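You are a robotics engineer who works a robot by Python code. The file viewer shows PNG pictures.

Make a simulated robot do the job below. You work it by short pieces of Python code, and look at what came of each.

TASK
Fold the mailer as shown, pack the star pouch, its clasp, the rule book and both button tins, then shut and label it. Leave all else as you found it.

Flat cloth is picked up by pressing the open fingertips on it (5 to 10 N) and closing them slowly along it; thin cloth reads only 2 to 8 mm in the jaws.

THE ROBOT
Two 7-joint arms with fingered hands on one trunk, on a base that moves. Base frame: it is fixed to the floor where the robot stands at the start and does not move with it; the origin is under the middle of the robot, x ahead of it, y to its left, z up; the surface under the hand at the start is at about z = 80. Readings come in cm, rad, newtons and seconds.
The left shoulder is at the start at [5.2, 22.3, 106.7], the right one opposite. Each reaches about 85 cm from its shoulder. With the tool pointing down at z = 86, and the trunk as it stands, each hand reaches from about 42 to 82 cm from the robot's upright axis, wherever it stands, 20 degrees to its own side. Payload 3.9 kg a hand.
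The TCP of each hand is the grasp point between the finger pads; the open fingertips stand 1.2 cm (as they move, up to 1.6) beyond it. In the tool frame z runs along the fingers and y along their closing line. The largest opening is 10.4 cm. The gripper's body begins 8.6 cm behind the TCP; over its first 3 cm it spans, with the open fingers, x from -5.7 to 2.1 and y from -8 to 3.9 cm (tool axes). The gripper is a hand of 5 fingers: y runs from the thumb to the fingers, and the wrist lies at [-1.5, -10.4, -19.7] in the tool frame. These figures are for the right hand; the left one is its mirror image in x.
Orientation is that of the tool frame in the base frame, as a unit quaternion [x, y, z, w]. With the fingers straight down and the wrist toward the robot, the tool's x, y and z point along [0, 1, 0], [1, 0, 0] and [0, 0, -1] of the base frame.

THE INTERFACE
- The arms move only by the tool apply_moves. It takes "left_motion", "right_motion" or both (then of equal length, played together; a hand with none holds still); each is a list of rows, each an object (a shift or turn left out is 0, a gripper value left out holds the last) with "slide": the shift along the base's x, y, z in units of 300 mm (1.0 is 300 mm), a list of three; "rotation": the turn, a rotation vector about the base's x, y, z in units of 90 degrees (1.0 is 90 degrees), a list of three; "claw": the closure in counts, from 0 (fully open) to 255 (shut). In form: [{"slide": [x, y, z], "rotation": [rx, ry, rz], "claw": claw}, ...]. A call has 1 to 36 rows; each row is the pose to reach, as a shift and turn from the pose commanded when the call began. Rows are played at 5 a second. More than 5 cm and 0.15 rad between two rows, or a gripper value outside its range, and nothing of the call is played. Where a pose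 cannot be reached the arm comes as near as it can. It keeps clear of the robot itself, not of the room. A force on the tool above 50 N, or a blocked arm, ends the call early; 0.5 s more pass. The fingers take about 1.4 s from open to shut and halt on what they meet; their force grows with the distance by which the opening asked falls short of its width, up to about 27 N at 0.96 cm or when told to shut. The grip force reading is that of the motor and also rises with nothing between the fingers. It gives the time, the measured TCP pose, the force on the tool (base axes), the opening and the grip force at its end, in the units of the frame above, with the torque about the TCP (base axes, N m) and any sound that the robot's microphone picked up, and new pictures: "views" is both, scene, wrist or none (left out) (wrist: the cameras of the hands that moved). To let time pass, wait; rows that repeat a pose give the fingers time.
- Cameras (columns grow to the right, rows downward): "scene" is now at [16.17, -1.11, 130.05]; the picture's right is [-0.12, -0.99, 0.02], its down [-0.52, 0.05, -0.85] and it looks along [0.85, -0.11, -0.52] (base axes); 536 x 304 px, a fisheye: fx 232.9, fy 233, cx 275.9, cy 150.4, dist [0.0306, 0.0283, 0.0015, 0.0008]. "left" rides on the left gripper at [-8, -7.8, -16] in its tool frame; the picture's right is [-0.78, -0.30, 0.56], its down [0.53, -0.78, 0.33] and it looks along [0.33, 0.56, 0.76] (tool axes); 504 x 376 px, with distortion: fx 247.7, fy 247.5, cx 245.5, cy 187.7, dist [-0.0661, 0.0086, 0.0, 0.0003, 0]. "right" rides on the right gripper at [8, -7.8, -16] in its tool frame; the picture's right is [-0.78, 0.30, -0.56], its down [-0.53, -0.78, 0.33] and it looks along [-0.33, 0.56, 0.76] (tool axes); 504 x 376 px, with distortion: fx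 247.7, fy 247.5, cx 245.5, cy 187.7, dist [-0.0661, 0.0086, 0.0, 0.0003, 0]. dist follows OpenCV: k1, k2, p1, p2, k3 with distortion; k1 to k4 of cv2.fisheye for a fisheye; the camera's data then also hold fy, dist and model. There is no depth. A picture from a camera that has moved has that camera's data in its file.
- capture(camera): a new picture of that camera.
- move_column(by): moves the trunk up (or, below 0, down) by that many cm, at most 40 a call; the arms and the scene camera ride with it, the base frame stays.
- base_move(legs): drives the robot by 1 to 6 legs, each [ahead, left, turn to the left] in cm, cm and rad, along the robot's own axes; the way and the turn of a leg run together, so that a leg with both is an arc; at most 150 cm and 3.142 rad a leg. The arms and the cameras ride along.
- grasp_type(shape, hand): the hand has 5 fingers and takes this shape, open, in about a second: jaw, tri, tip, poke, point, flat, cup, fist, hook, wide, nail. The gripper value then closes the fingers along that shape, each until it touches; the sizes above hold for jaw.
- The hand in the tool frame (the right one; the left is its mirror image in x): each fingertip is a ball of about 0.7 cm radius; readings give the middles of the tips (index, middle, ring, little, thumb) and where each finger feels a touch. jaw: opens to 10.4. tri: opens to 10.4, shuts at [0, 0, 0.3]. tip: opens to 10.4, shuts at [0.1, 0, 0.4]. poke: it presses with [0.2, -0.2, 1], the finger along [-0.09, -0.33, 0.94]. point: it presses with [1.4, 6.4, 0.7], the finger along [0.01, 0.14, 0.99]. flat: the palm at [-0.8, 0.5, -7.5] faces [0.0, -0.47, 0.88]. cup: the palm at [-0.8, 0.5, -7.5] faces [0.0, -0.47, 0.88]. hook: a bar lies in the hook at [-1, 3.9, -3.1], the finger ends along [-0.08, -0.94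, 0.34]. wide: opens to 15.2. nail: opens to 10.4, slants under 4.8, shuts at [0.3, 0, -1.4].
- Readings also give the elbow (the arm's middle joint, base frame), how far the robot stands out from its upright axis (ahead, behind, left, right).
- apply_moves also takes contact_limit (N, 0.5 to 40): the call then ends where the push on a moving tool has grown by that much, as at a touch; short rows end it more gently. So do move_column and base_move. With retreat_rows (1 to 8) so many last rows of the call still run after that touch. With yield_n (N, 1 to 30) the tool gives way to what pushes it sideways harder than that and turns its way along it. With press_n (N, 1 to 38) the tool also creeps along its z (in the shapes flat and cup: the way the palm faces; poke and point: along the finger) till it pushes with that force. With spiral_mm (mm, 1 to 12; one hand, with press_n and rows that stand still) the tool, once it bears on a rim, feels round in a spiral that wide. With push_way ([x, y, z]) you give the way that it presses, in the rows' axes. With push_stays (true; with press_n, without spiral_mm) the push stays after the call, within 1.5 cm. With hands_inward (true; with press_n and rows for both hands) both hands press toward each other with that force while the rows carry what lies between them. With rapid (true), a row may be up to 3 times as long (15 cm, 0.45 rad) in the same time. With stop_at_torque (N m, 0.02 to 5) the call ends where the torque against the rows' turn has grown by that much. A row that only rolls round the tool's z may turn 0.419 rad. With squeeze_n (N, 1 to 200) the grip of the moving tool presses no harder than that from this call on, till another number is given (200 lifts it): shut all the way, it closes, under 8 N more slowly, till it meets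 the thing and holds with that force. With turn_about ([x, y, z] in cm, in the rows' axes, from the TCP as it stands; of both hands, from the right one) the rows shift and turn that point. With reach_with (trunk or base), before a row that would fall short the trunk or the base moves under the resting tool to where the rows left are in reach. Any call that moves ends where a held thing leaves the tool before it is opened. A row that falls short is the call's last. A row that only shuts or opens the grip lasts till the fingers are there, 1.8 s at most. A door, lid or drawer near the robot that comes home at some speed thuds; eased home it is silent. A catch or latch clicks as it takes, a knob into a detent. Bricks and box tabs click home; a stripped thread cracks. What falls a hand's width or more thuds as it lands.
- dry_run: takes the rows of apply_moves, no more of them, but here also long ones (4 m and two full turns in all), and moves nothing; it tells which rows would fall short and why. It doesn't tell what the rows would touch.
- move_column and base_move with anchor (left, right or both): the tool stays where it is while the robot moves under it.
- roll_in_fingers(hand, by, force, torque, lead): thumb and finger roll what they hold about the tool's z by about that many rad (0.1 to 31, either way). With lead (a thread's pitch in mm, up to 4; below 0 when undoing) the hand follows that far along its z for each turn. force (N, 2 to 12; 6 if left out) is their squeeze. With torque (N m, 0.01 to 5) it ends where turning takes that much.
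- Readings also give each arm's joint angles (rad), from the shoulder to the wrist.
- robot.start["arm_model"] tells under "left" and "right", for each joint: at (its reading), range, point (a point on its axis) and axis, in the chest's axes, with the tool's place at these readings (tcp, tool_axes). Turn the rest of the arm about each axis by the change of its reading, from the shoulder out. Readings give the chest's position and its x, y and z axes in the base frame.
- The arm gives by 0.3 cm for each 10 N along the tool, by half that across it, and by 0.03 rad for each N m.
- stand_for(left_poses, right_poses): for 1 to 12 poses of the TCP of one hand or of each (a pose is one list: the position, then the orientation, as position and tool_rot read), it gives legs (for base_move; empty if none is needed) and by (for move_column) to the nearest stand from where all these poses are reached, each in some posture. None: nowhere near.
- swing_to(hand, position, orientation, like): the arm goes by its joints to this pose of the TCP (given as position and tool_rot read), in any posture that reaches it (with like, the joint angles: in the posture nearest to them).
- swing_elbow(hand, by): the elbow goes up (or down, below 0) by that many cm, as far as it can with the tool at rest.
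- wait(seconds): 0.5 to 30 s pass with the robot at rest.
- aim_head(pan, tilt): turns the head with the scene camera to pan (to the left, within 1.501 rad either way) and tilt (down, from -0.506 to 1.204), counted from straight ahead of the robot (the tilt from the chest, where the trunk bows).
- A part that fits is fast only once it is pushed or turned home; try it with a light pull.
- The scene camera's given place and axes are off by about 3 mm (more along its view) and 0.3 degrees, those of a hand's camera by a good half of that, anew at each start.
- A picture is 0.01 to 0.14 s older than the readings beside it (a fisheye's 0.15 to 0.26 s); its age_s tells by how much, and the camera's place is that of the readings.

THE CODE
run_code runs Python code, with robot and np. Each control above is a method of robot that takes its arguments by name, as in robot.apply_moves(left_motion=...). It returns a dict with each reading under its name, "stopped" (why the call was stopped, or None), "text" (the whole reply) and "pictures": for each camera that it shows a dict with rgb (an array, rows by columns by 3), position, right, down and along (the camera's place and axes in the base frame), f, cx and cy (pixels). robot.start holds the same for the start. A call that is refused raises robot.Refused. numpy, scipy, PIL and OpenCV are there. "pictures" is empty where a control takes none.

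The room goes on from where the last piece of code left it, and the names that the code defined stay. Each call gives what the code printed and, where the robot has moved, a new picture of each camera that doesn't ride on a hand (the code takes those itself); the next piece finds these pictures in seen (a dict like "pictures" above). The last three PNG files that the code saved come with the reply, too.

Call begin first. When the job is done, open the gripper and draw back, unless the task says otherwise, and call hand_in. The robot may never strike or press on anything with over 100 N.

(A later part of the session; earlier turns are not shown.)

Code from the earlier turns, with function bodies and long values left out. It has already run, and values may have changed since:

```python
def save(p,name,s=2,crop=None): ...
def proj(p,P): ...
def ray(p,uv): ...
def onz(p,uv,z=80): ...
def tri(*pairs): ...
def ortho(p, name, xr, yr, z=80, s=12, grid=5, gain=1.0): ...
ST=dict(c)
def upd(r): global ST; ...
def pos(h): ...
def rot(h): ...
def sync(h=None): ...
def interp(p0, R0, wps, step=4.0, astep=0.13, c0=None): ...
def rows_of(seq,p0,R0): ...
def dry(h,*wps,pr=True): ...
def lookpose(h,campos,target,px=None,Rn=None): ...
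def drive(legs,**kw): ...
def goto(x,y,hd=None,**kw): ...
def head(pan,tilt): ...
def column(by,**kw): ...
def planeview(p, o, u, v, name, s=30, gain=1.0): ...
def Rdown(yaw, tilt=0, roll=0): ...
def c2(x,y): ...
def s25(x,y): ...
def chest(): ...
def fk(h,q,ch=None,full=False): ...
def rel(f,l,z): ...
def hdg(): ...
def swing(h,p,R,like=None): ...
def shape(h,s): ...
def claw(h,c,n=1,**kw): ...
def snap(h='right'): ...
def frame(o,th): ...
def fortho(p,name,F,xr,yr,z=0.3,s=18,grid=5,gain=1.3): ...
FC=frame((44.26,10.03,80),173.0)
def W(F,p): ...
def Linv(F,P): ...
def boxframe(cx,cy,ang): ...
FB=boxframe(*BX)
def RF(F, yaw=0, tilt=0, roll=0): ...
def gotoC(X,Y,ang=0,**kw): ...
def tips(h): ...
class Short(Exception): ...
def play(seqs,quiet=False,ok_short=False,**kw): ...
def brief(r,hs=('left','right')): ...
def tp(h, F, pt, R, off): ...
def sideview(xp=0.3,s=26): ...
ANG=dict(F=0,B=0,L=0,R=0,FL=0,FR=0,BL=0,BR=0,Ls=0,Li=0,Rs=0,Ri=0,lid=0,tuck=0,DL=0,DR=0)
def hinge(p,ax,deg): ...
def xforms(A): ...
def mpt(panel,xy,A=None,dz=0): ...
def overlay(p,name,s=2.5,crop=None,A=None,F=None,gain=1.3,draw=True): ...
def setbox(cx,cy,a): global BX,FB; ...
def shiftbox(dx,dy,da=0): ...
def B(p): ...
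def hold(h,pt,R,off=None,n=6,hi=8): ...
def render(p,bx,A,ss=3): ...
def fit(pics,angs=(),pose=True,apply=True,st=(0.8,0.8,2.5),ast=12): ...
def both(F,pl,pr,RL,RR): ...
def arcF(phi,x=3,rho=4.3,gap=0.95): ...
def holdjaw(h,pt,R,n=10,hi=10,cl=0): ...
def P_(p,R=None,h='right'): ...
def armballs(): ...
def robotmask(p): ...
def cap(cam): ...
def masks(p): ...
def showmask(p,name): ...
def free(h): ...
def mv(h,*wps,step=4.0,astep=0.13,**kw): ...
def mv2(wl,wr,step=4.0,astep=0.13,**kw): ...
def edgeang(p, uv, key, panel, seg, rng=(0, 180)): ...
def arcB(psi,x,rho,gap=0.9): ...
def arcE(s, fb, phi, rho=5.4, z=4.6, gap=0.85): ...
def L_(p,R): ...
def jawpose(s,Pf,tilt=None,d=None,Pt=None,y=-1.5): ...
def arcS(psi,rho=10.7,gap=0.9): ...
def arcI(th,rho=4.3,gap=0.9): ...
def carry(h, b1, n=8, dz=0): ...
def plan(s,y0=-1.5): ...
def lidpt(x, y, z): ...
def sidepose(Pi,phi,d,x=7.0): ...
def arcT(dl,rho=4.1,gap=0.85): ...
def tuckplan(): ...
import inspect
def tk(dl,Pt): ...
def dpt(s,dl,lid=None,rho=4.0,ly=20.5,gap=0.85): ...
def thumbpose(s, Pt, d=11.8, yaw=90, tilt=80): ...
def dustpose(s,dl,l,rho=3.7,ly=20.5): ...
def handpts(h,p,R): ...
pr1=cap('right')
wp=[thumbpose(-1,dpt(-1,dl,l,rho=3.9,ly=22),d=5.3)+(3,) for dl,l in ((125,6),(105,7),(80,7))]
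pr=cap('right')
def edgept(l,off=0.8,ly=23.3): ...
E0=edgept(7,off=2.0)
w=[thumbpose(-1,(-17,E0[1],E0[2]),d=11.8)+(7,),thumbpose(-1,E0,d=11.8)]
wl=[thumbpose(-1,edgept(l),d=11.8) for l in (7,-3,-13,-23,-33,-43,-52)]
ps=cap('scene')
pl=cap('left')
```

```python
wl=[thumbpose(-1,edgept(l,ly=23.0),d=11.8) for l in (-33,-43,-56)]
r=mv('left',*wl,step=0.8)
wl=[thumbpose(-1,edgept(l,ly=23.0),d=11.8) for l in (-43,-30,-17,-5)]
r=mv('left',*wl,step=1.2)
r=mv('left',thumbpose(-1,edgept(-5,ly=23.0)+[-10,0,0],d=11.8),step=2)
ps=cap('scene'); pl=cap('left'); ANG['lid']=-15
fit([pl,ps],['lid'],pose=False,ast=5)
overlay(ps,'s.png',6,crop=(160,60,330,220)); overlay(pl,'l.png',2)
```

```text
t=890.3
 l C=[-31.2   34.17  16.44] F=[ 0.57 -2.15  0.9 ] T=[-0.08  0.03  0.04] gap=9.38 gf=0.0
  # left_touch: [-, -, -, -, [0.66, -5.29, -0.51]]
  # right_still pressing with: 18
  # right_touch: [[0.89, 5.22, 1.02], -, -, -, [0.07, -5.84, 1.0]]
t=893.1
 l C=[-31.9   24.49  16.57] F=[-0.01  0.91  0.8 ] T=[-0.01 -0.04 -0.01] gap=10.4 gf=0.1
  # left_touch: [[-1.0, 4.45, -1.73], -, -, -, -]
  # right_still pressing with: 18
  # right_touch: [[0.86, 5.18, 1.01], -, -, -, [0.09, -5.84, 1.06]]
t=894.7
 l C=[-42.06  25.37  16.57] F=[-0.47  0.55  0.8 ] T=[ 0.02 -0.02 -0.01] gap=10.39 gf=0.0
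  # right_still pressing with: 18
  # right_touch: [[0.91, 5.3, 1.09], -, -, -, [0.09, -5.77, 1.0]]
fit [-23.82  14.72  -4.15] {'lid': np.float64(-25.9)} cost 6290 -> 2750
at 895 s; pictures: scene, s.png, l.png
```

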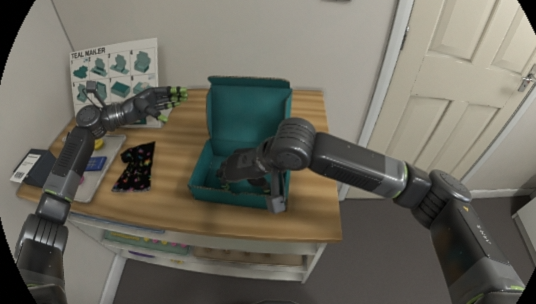

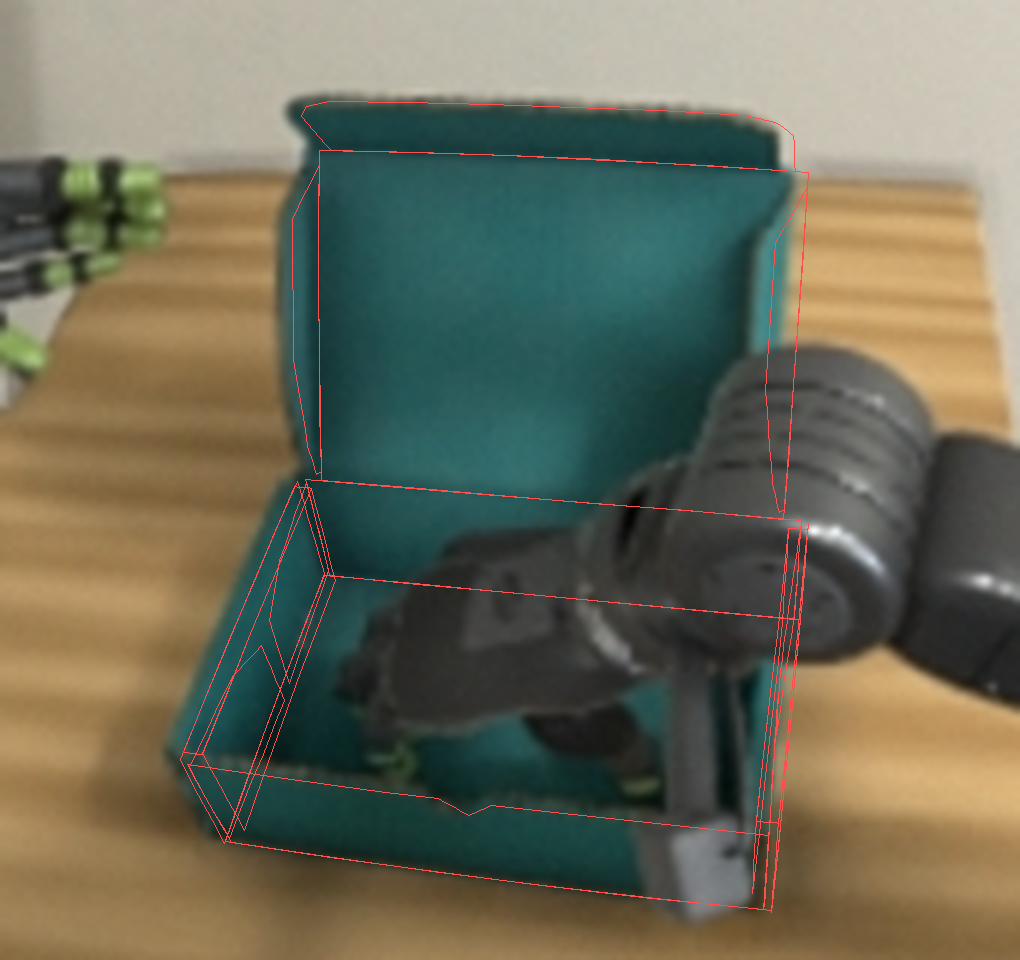

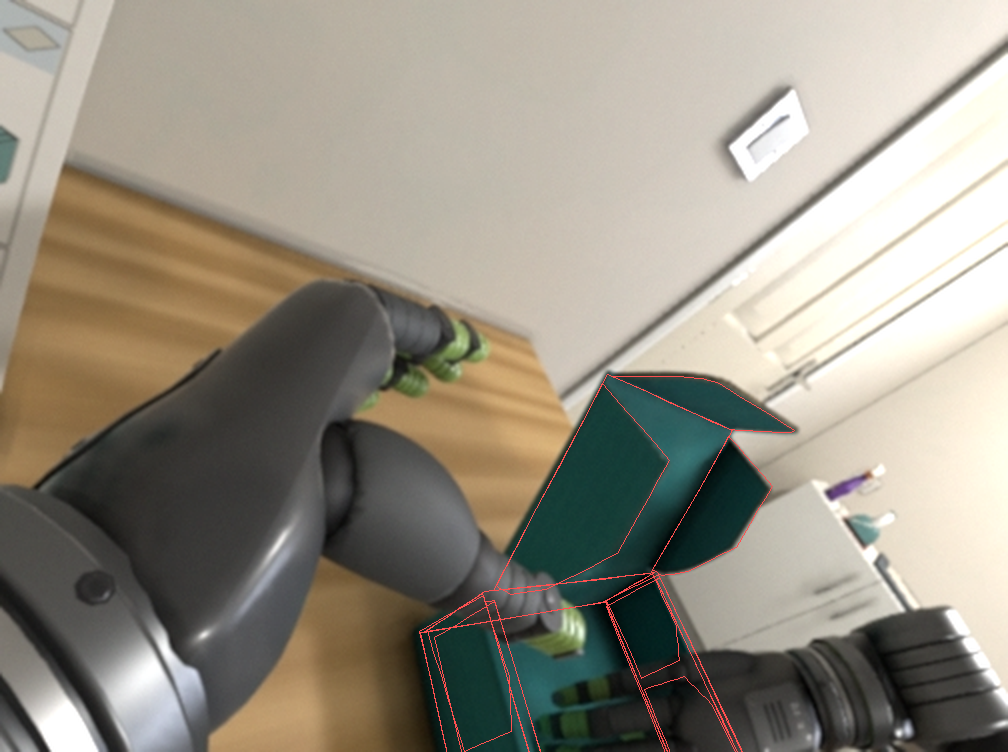

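```python
sync('right'); p0=Linv(FB,pos('right'))
r=mv('right',(W(FB,p0+[0,0,2]),None),step=0.7,quiet=True)
r=mv('right',(W(FB,p0+[0,0,10]),None),(W(FB,(20,-8,17)),RF(FB,60,10,0)),step=2.5,quiet=True)
r=mv('left',(W(FC,(-46,14,22)),None),(W(FC,(-46,6,22)),RF(FC,-50,15,0)),quiet=True)
ps=cap('scene'); pl=cap('left'); pr=cap('right')
fit([pl,ps,pr],['lid'],pose=True,st=(0.3,0.3,1),ast=4)
print(ST['left_elbow'],ST['stands out'],ST['robot x, y, heading'])
overlay(ps,'s.png',6,crop=(160,60,330,220)); overlay(pl,'l.png',2); overlay(pr,'r.png',2)
```

```text
t=895.8 STOP stopped in row 3 (right hand): the held thing left the tool; the comma
 r C=[-23.05  12.35   2.02] F=[0.4  0.85 0.3 ] T=[ 0.   -0.03  0.  ] gap=8.55 gf=0.1
Traceback (most recent call last):
  File "code132", line 2, in <module>
    r=mv('right',(W(FB,p0+[0,0,2]),None),step=0.7,quiet=True)
  File "code61", line 6, in mv
    return play({h:interp(*CMD[h],wps,step,astep)},**kw)
  File "code41", line 19, in play
    brief(r,tuple(seqs)); raise Short()
                          ^^^^^^^^^^^^^
Short
at 896 s; pictures: scene
```

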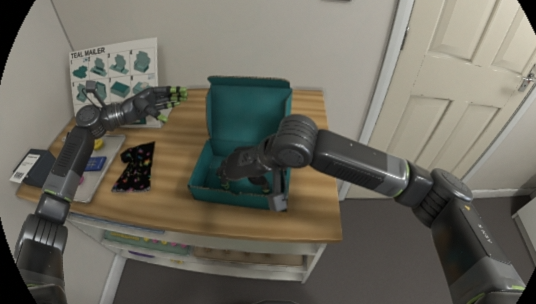

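```python
r=mv('right',(W(FB,p0+[0,0,10]),None),(W(FB,(20,-8,17)),RF(FB,60,10,0)),step=2.5,quiet=True)
r=mv('left',(W(FC,(-46,14,22)),None),(W(FC,(-46,6,22)),RF(FC,-50,15,0)),quiet=True)
ps=cap('scene'); pl=cap('left'); pr=cap('right')
fit([pl,ps,pr],['lid'],pose=True,st=(0.3,0.3,1),ast=4)
print(ST['left_elbow'],ST['stands out'],ST['robot x, y, heading'])
overlay(ps,'s.png',6,crop=(160,60,330,220)); overlay(pl,'l.png',2); overlay(pr,'r.png',2)
```

```text
fit [-23.98  14.89  -3.85] {'lid': np.float64(-25.1)} cost 5943 -> 5679
[114.93, 27.32, 100.96] [46.4, 41.5, 61.4, 55.1] [61.93, 41.36, -1.692]
at 902 s; pictures: scene, s.png, l.png, r.png
```

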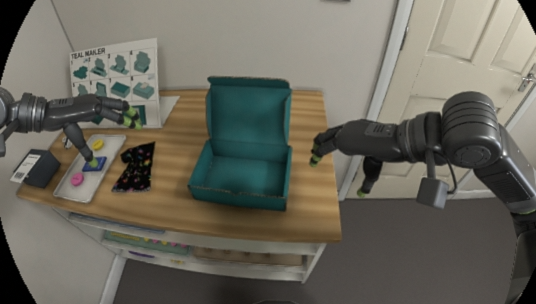

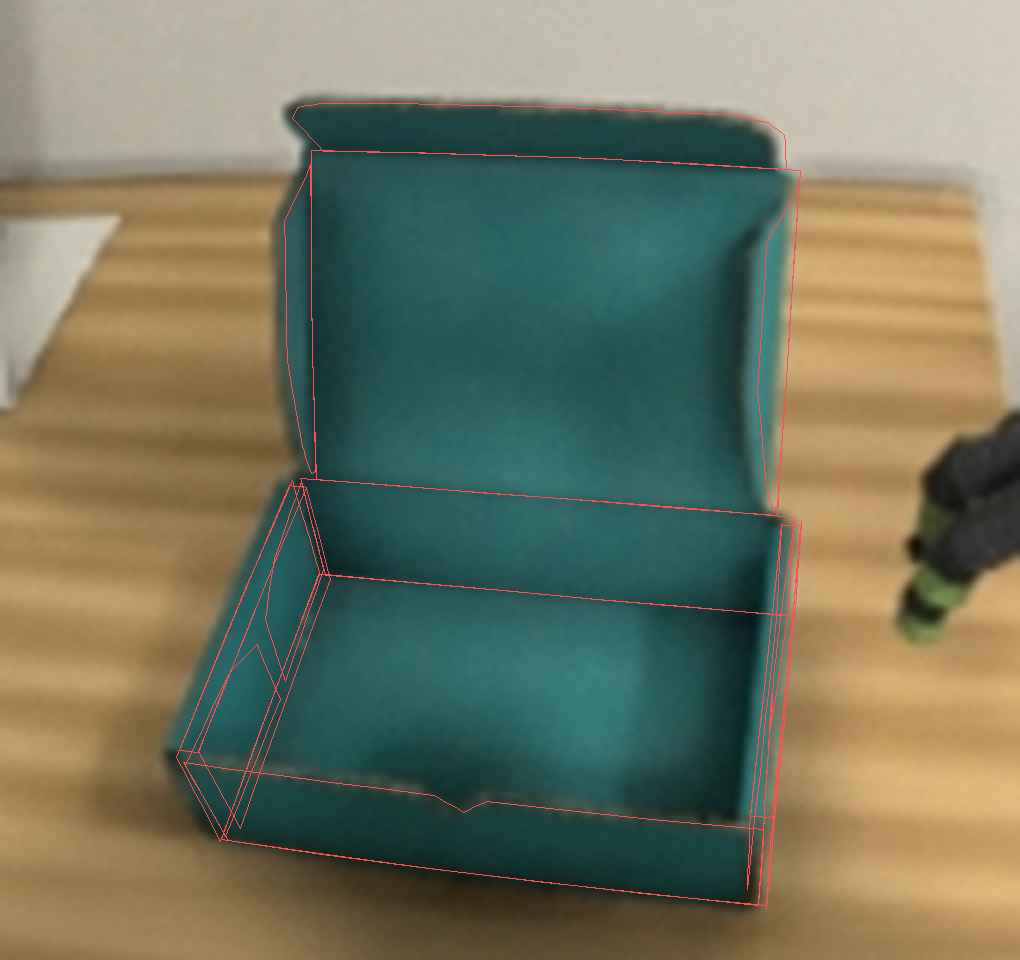

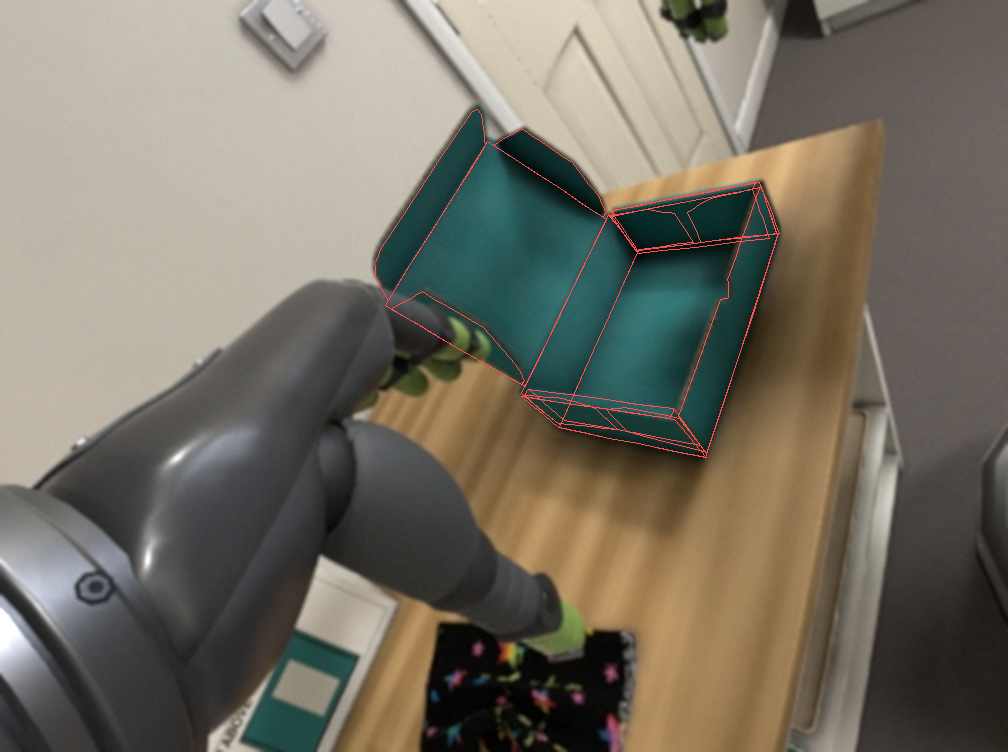

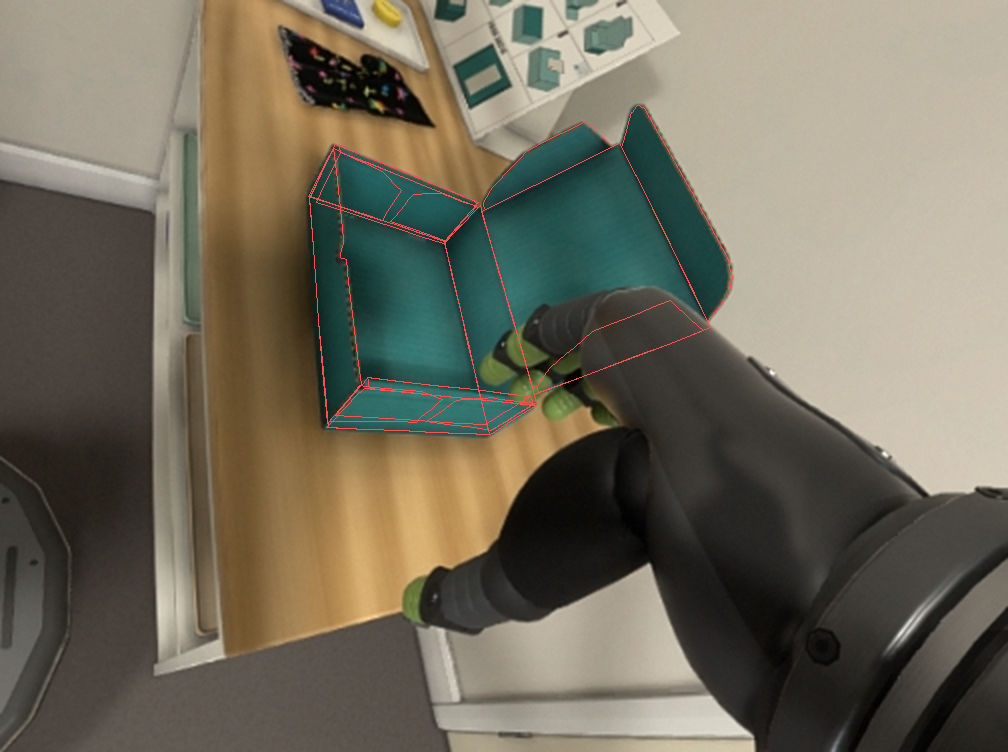

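```python
p,R=lookpose('left',W(FC,(-60,8,36)),W(FC,(-60,17,0)),Rn=RF(FC,-60,20,0))
print(Linv(FC,p),handpts('left',p,R)[:,2].min())
dry('left',(p,R))
r=mv('left',(p,R))
pl=cap('left'); save(pl,'l.png',2)
fortho(pl,'o.png',FC,(-90,-40),(0,36),0.5,20,2)
```

```text
[-67.1   17.57  20.55] 17.617629126464777
left 3 rows: every row is in reach
left fingertips at the last pose, as now bent (base frame): [[104.3, -18.0, 97.7], [105.1, -19.5, 98.0], [105.7, -21.0, 98.7], [105.9, -22.0, 100.8], [113.2, -12.3, 103.0]]
t=904.5
 l C=[-66.81  17.31  20.45] F=[-0.81  0.    0.  ] T=[-0.04 -0.01 -0.03] gap=10.39 gf=0.1
at 904 s; pictures: scene, l.png, o.png
```

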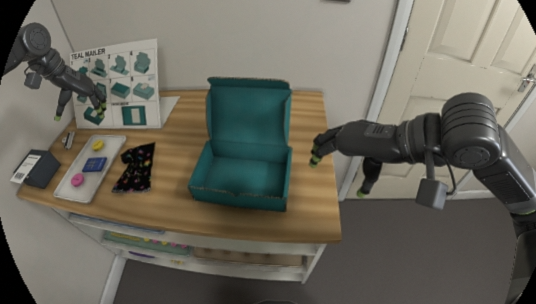

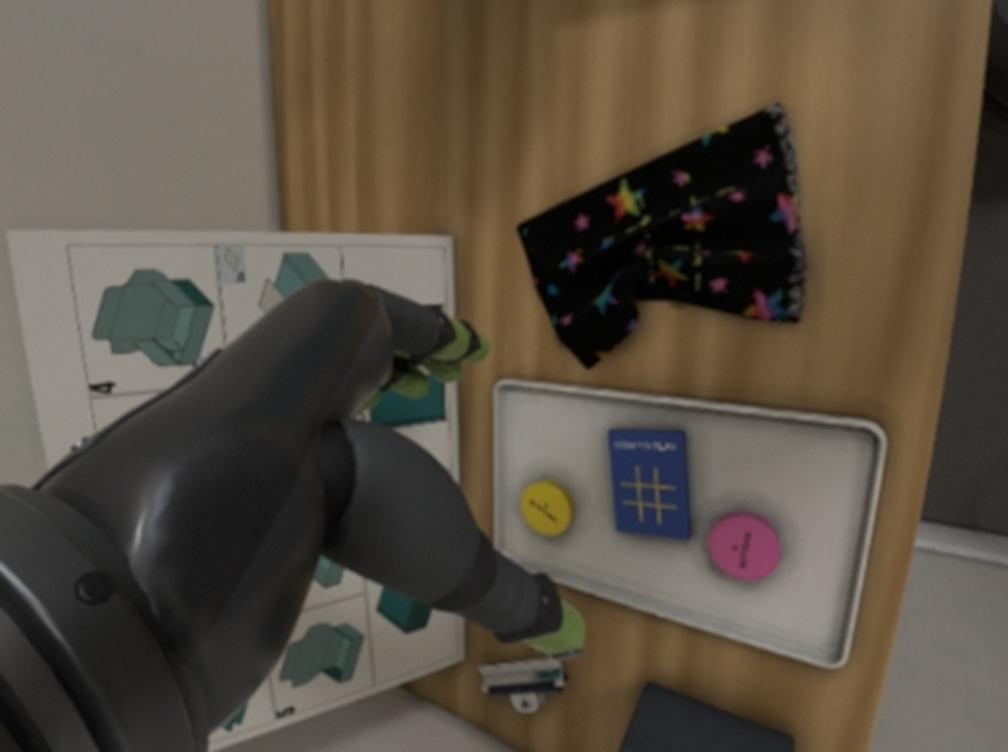

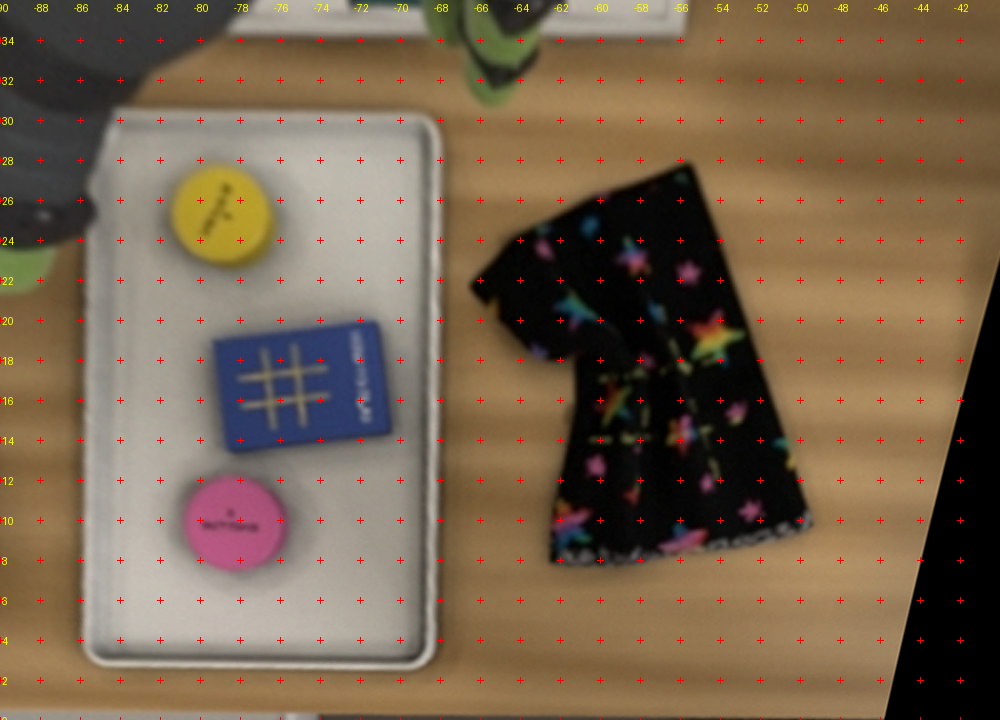

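```python
RPK=RF(FC,-75,0,0)
c=np.array([-56.7,17.0])
dry('left',(W(FC,(*c,10)),RPK),(W(FC,(*c,1.2)),RPK),(W(FC,(*c,18)),RPK),(W(FB,(0,0,18)),RF(FB,0,5,0)),(W(FB,(0,0,3)),RF(FB,0,5,0)))
r=mv('left',(W(FC,(*c,14)),RPK,85),(W(FC,(*c,4)),RPK),quiet=True)
r=mv('left',(W(FC,(*c,0.8)),RPK),step=0.25,contact_limit=3)
print(Linv(FC,tips('left')))
pl=cap('left'); save(pl,'l.png',2)
```

```text
left 11 rows: every row is in reach
left fingertips at the last pose, as now bent (base frame): [[64.5, -13.2, 83.1], [66.1, -13.6, 83.0], [67.8, -14.0, 83.4], [69.4, -13.6, 85.2], [67.3, -1.8, 82.2]]
t=910.7 STOP stopped in row 13 (left hand): the force on the tool changed by as muc
 l C=[-56.61  17.11   1.24] F=[-0.81  0.    0.6 ] T=[ 0.    0.   -0.05] gap=7.12 gf=0.2
[[-52.4   17.57   0.8 ]
 [-52.91  19.26   0.9 ]
 [-53.18  20.91   1.21]
 [-53.49  22.3    2.59]
 [-60.75  16.02   0.94]]
at 911 s; pictures: scene, l.png
```

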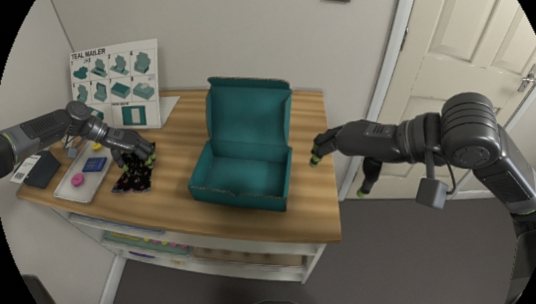

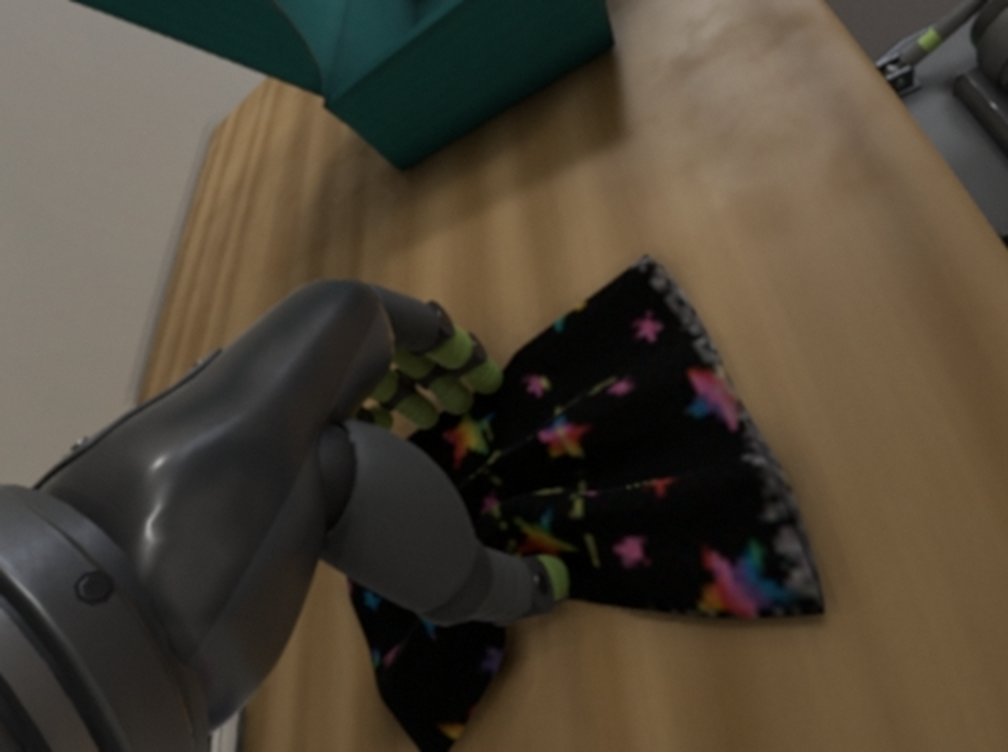

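```python
rows=[(None,None,85,3)]+[(None,None,int(c_)) for c_ in list(range(95,255,10))+[255]]+[(None,None,255,4)]
r=mv('left',*rows,press_n=6,push_way=[0,0,-1])
sync('left'); p0=pos('left')
r=mv('left',(p0+[0,0,3],None),step=0.8,quiet=True)
r=mv('left',(p0+[0,0,17],None),step=2)
ps=cap('scene'); pl=cap('left'); pr=cap('right'); save(pl,'l.png',2); save(ps,'s.png',5,(40,60,320,220)); save(pr,'r.png',2)
```

```text
t=918.8
 l C=[-56.51  16.87   1.26] F=[ 0.88 -1.4   7.1 ] T=[-0.02 -0.15 -0.09] gap=0.57 gf=26.6
  # left_mean force: [0.17, 0.16, 5.75]
  # right_mean force: [0.03, 0.07, 0.04]
t=922.2
 l C=[-56.31  16.92  18.38] F=[-0.14  0.29 -0.3 ] T=[-0.01 -0.01  0.01] gap=0.28 gf=27.0
at 922 s; pictures: scene, l.png, s.png, r.png
```

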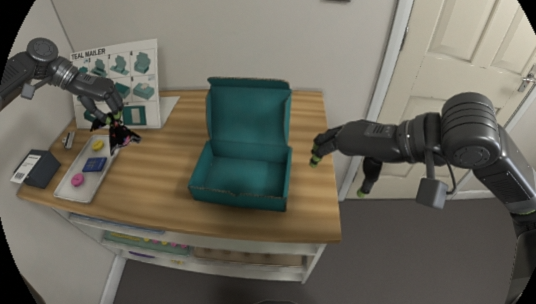

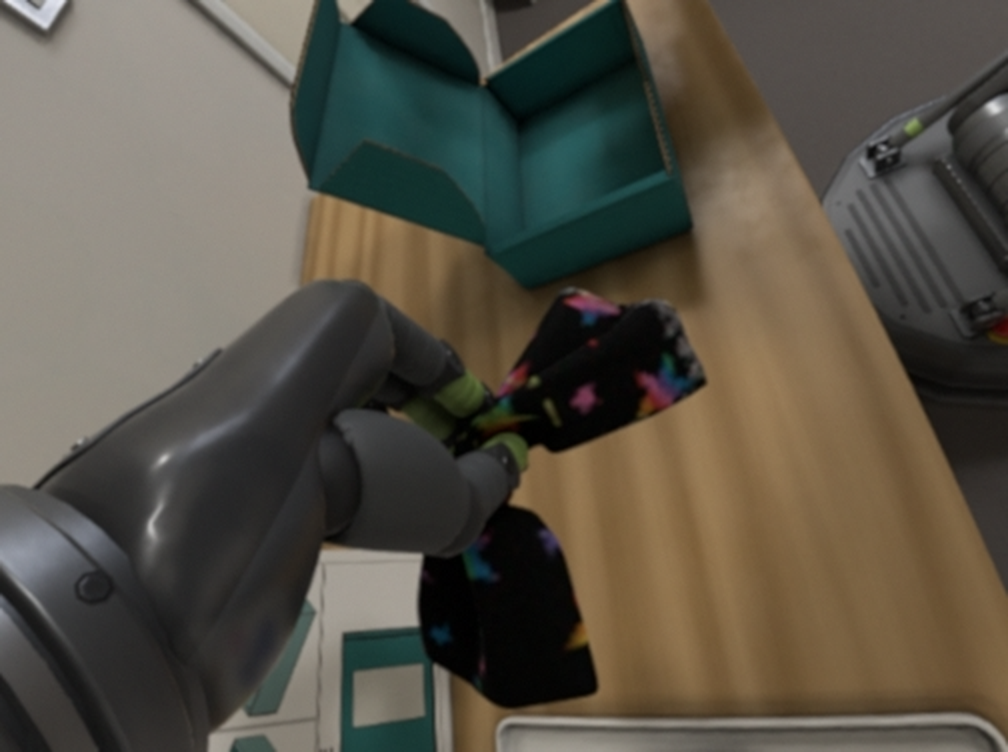

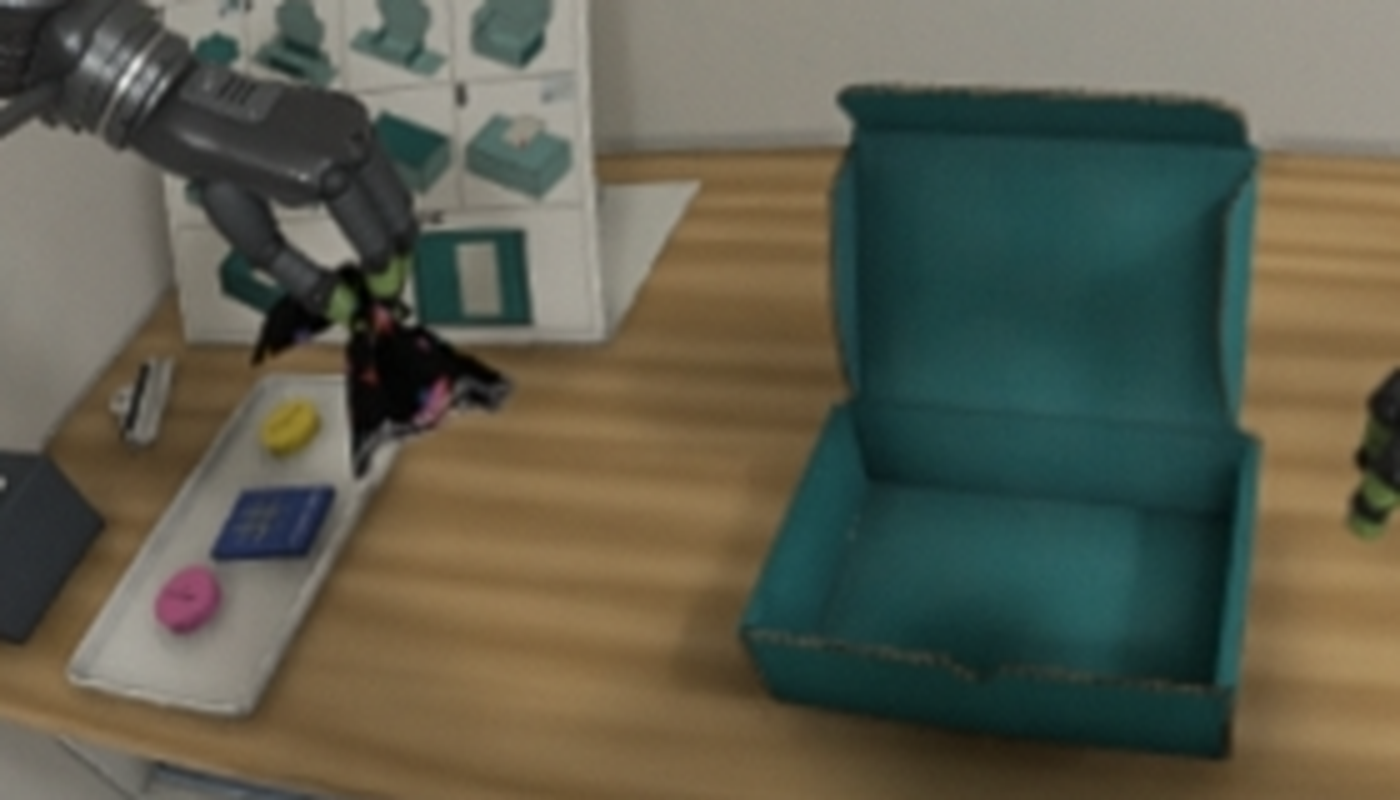

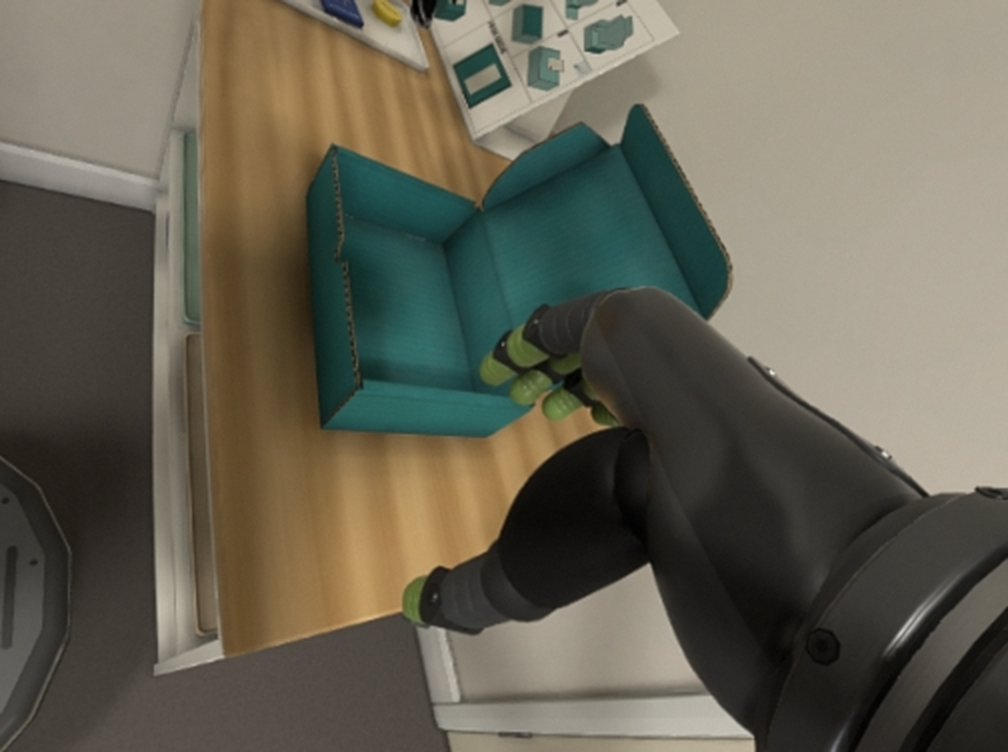

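```python
RPL=RF(FB,0,3,0)
r=mv('left',(W(FB,(-14,-3,18.5)),RF(FB,-30,3,0)),(W(FB,(0,-0.5,16)),RPL),step=2.5,astep=0.1)
ps=cap('scene'); pl=cap('left'); pr=cap('right'); overlay(pl,'l.png',2); overlay(ps,'s.png',6,crop=(160,60,330,220)); overlay(pr,'r.png',2)
```

```text
t=929.0
 l C=[-24.14  14.14  15.71] F=[-1.05  0.37  0.4 ] T=[-0.01 -0.02  0.01] gap=0.32 gf=26.9
at 929 s; pictures: scene, l.png, s.png, r.png
```

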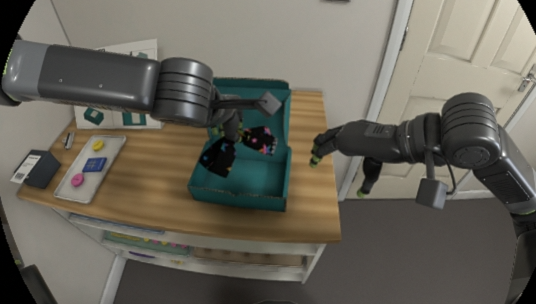

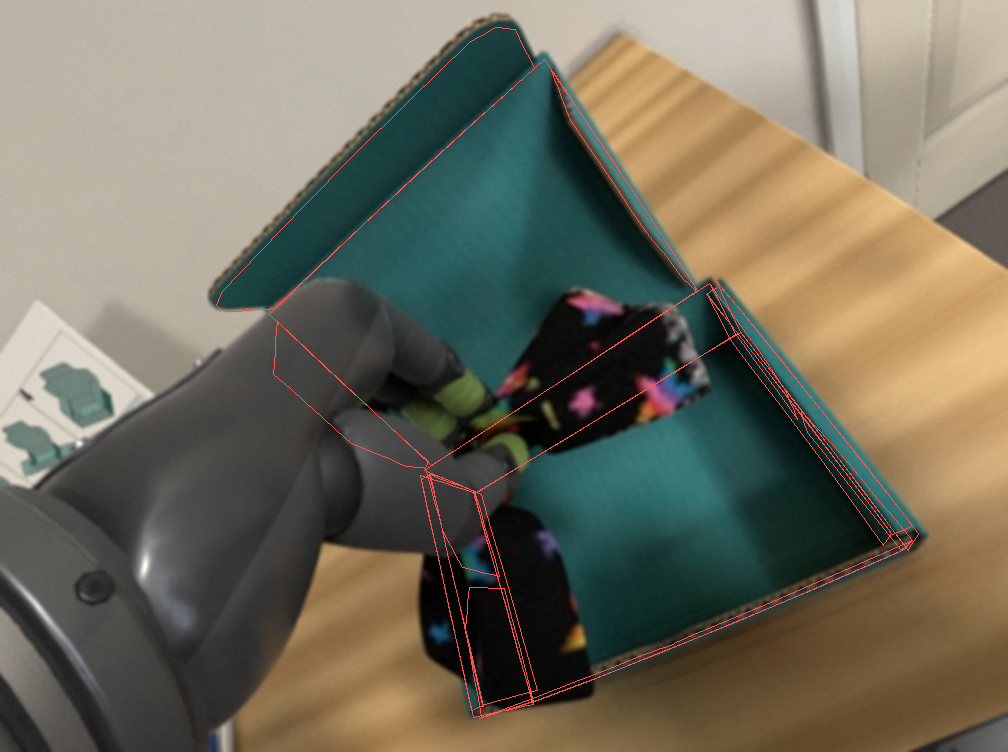

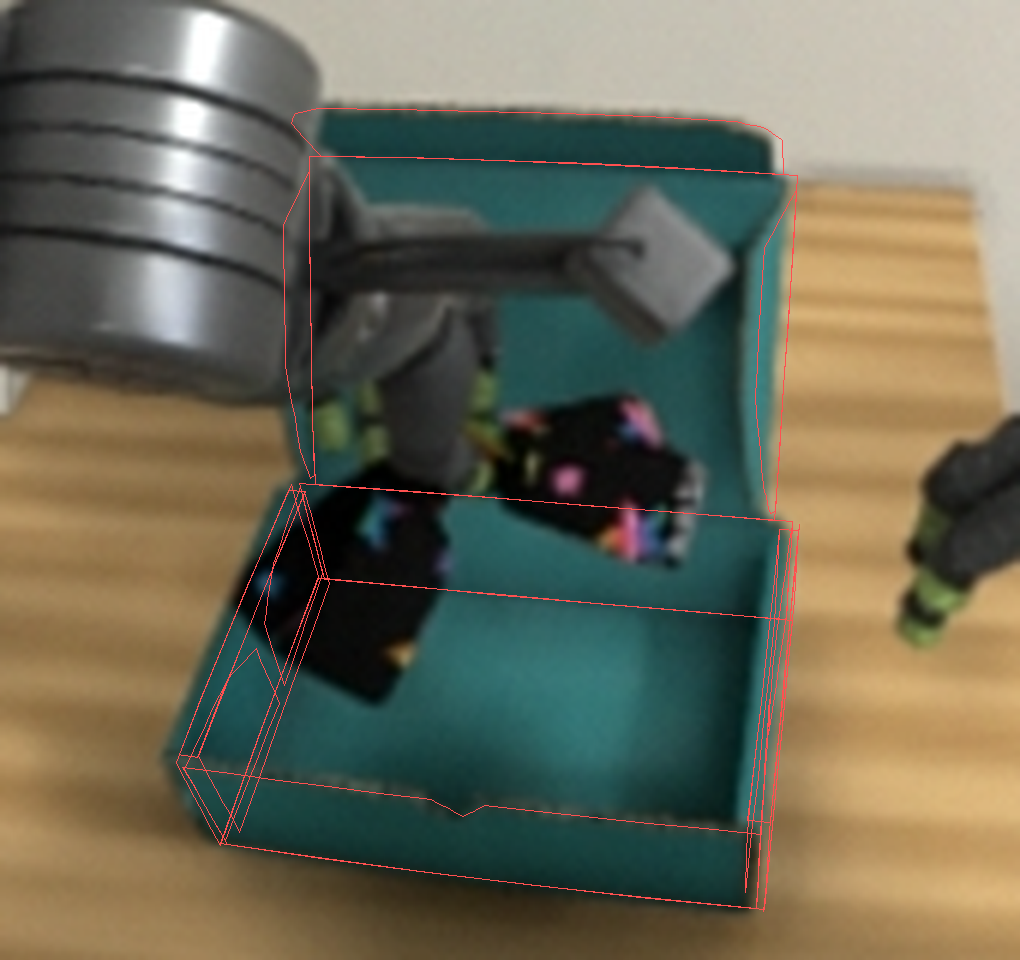

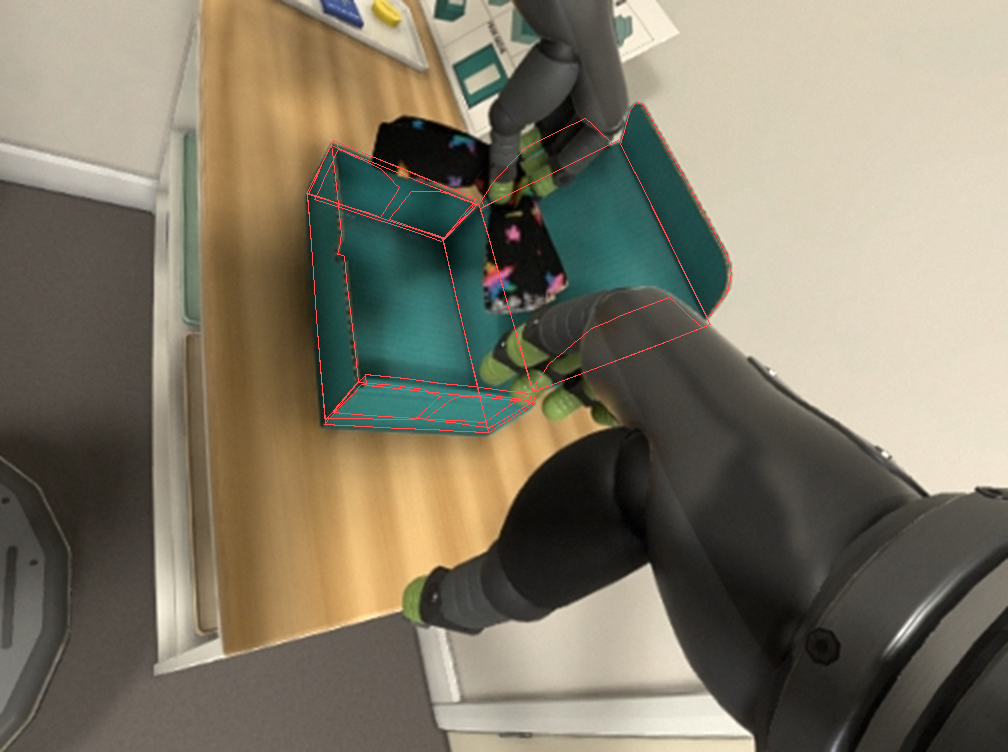

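```python
S6=lambda u,v:(160+u/6,60+v/6)
H2=lambda u,v:(u/2,v/2)
def tri3(*a):
    A=np.zeros((3,3)); b=np.zeros(3); rs=[]
    for p,uv in a:
        d=np.array(ray(p,*uv) if len(inspect.signature(ray).parameters)==3 else ray(p,uv)); 
        if d.shape==(2,3): d=d[1]
        d=d/np.linalg.norm(d); o=np.array(p['position']); M=np.eye(3)-np.outer(d,d); A+=M; b+=M@o; rs.append((o,M))
    x=np.linalg.solve(A,b); return x,[round(float(np.linalg.norm(M@(x-o))),2) for o,M in rs]
for nm,a in dict(Lfront=((pl,H2(595,692)),(ps,S6(378,703)),(pr,H2(372,165))),Lout=((pl,H2(430,660)),(ps,S6(236,605)),(pr,H2(402,117))),Rf=((pl,H2(708,383)),(ps,S6(680,568)),(pr,H2(485,312))),Rb=((pl,H2(570,288)),(ps,S6(630,397)),(pr,H2(567,288))),Rm=((pl,H2(672,302)),(ps,S6(703,468)),(pr,H2(530,308)))).items():
    x,e=tri3(*a); print(nm,Linv(FB,x),e)
```

```text
Lfront [-1.15 -8.4  12.86] [0.31, 0.37, 0.17]
Lout [-7.48 -5.31 13.28] [0.17, 0.18, 0.17]
Rf [ 7.61 -0.11 11.47] [0.35, 0.24, 0.23]
Rb [ 4.85  7.14 13.22] [0.31, 0.31, 0.01]
Rm [ 8.14  2.47 13.73] [0.52, 0.38, 0.65]
at 929 s; pictures: none, as the robot has not moved
```

```python
RPL=RF(FB,-30,10,0)
r=mv('left',(W(FB,(0.2,0.4,13)),RPL),step=1.5,astep=0.08,quiet=True)
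r=mv('left',(W(FB,(0.2,0.4,7.5)),RPL),step=1.0,contact_limit=3)
ps=cap('scene'); pl=cap('left'); pr=cap('right'); overlay(pl,'l.png',2,draw=False); overlay(ps,'s.png',6,crop=(160,60,330,220),draw=False); overlay(pr,'r.png',4,crop=(130,30,380,240),draw=False)
```

```text
t=935.5
 l C=[-23.67  15.31   7.59] F=[-0.09  0.69 -1.1 ] T=[0.01 0.   0.  ] gap=0.28 gf=27.2
at 936 s; pictures: scene, l.png, s.png, r.png
```

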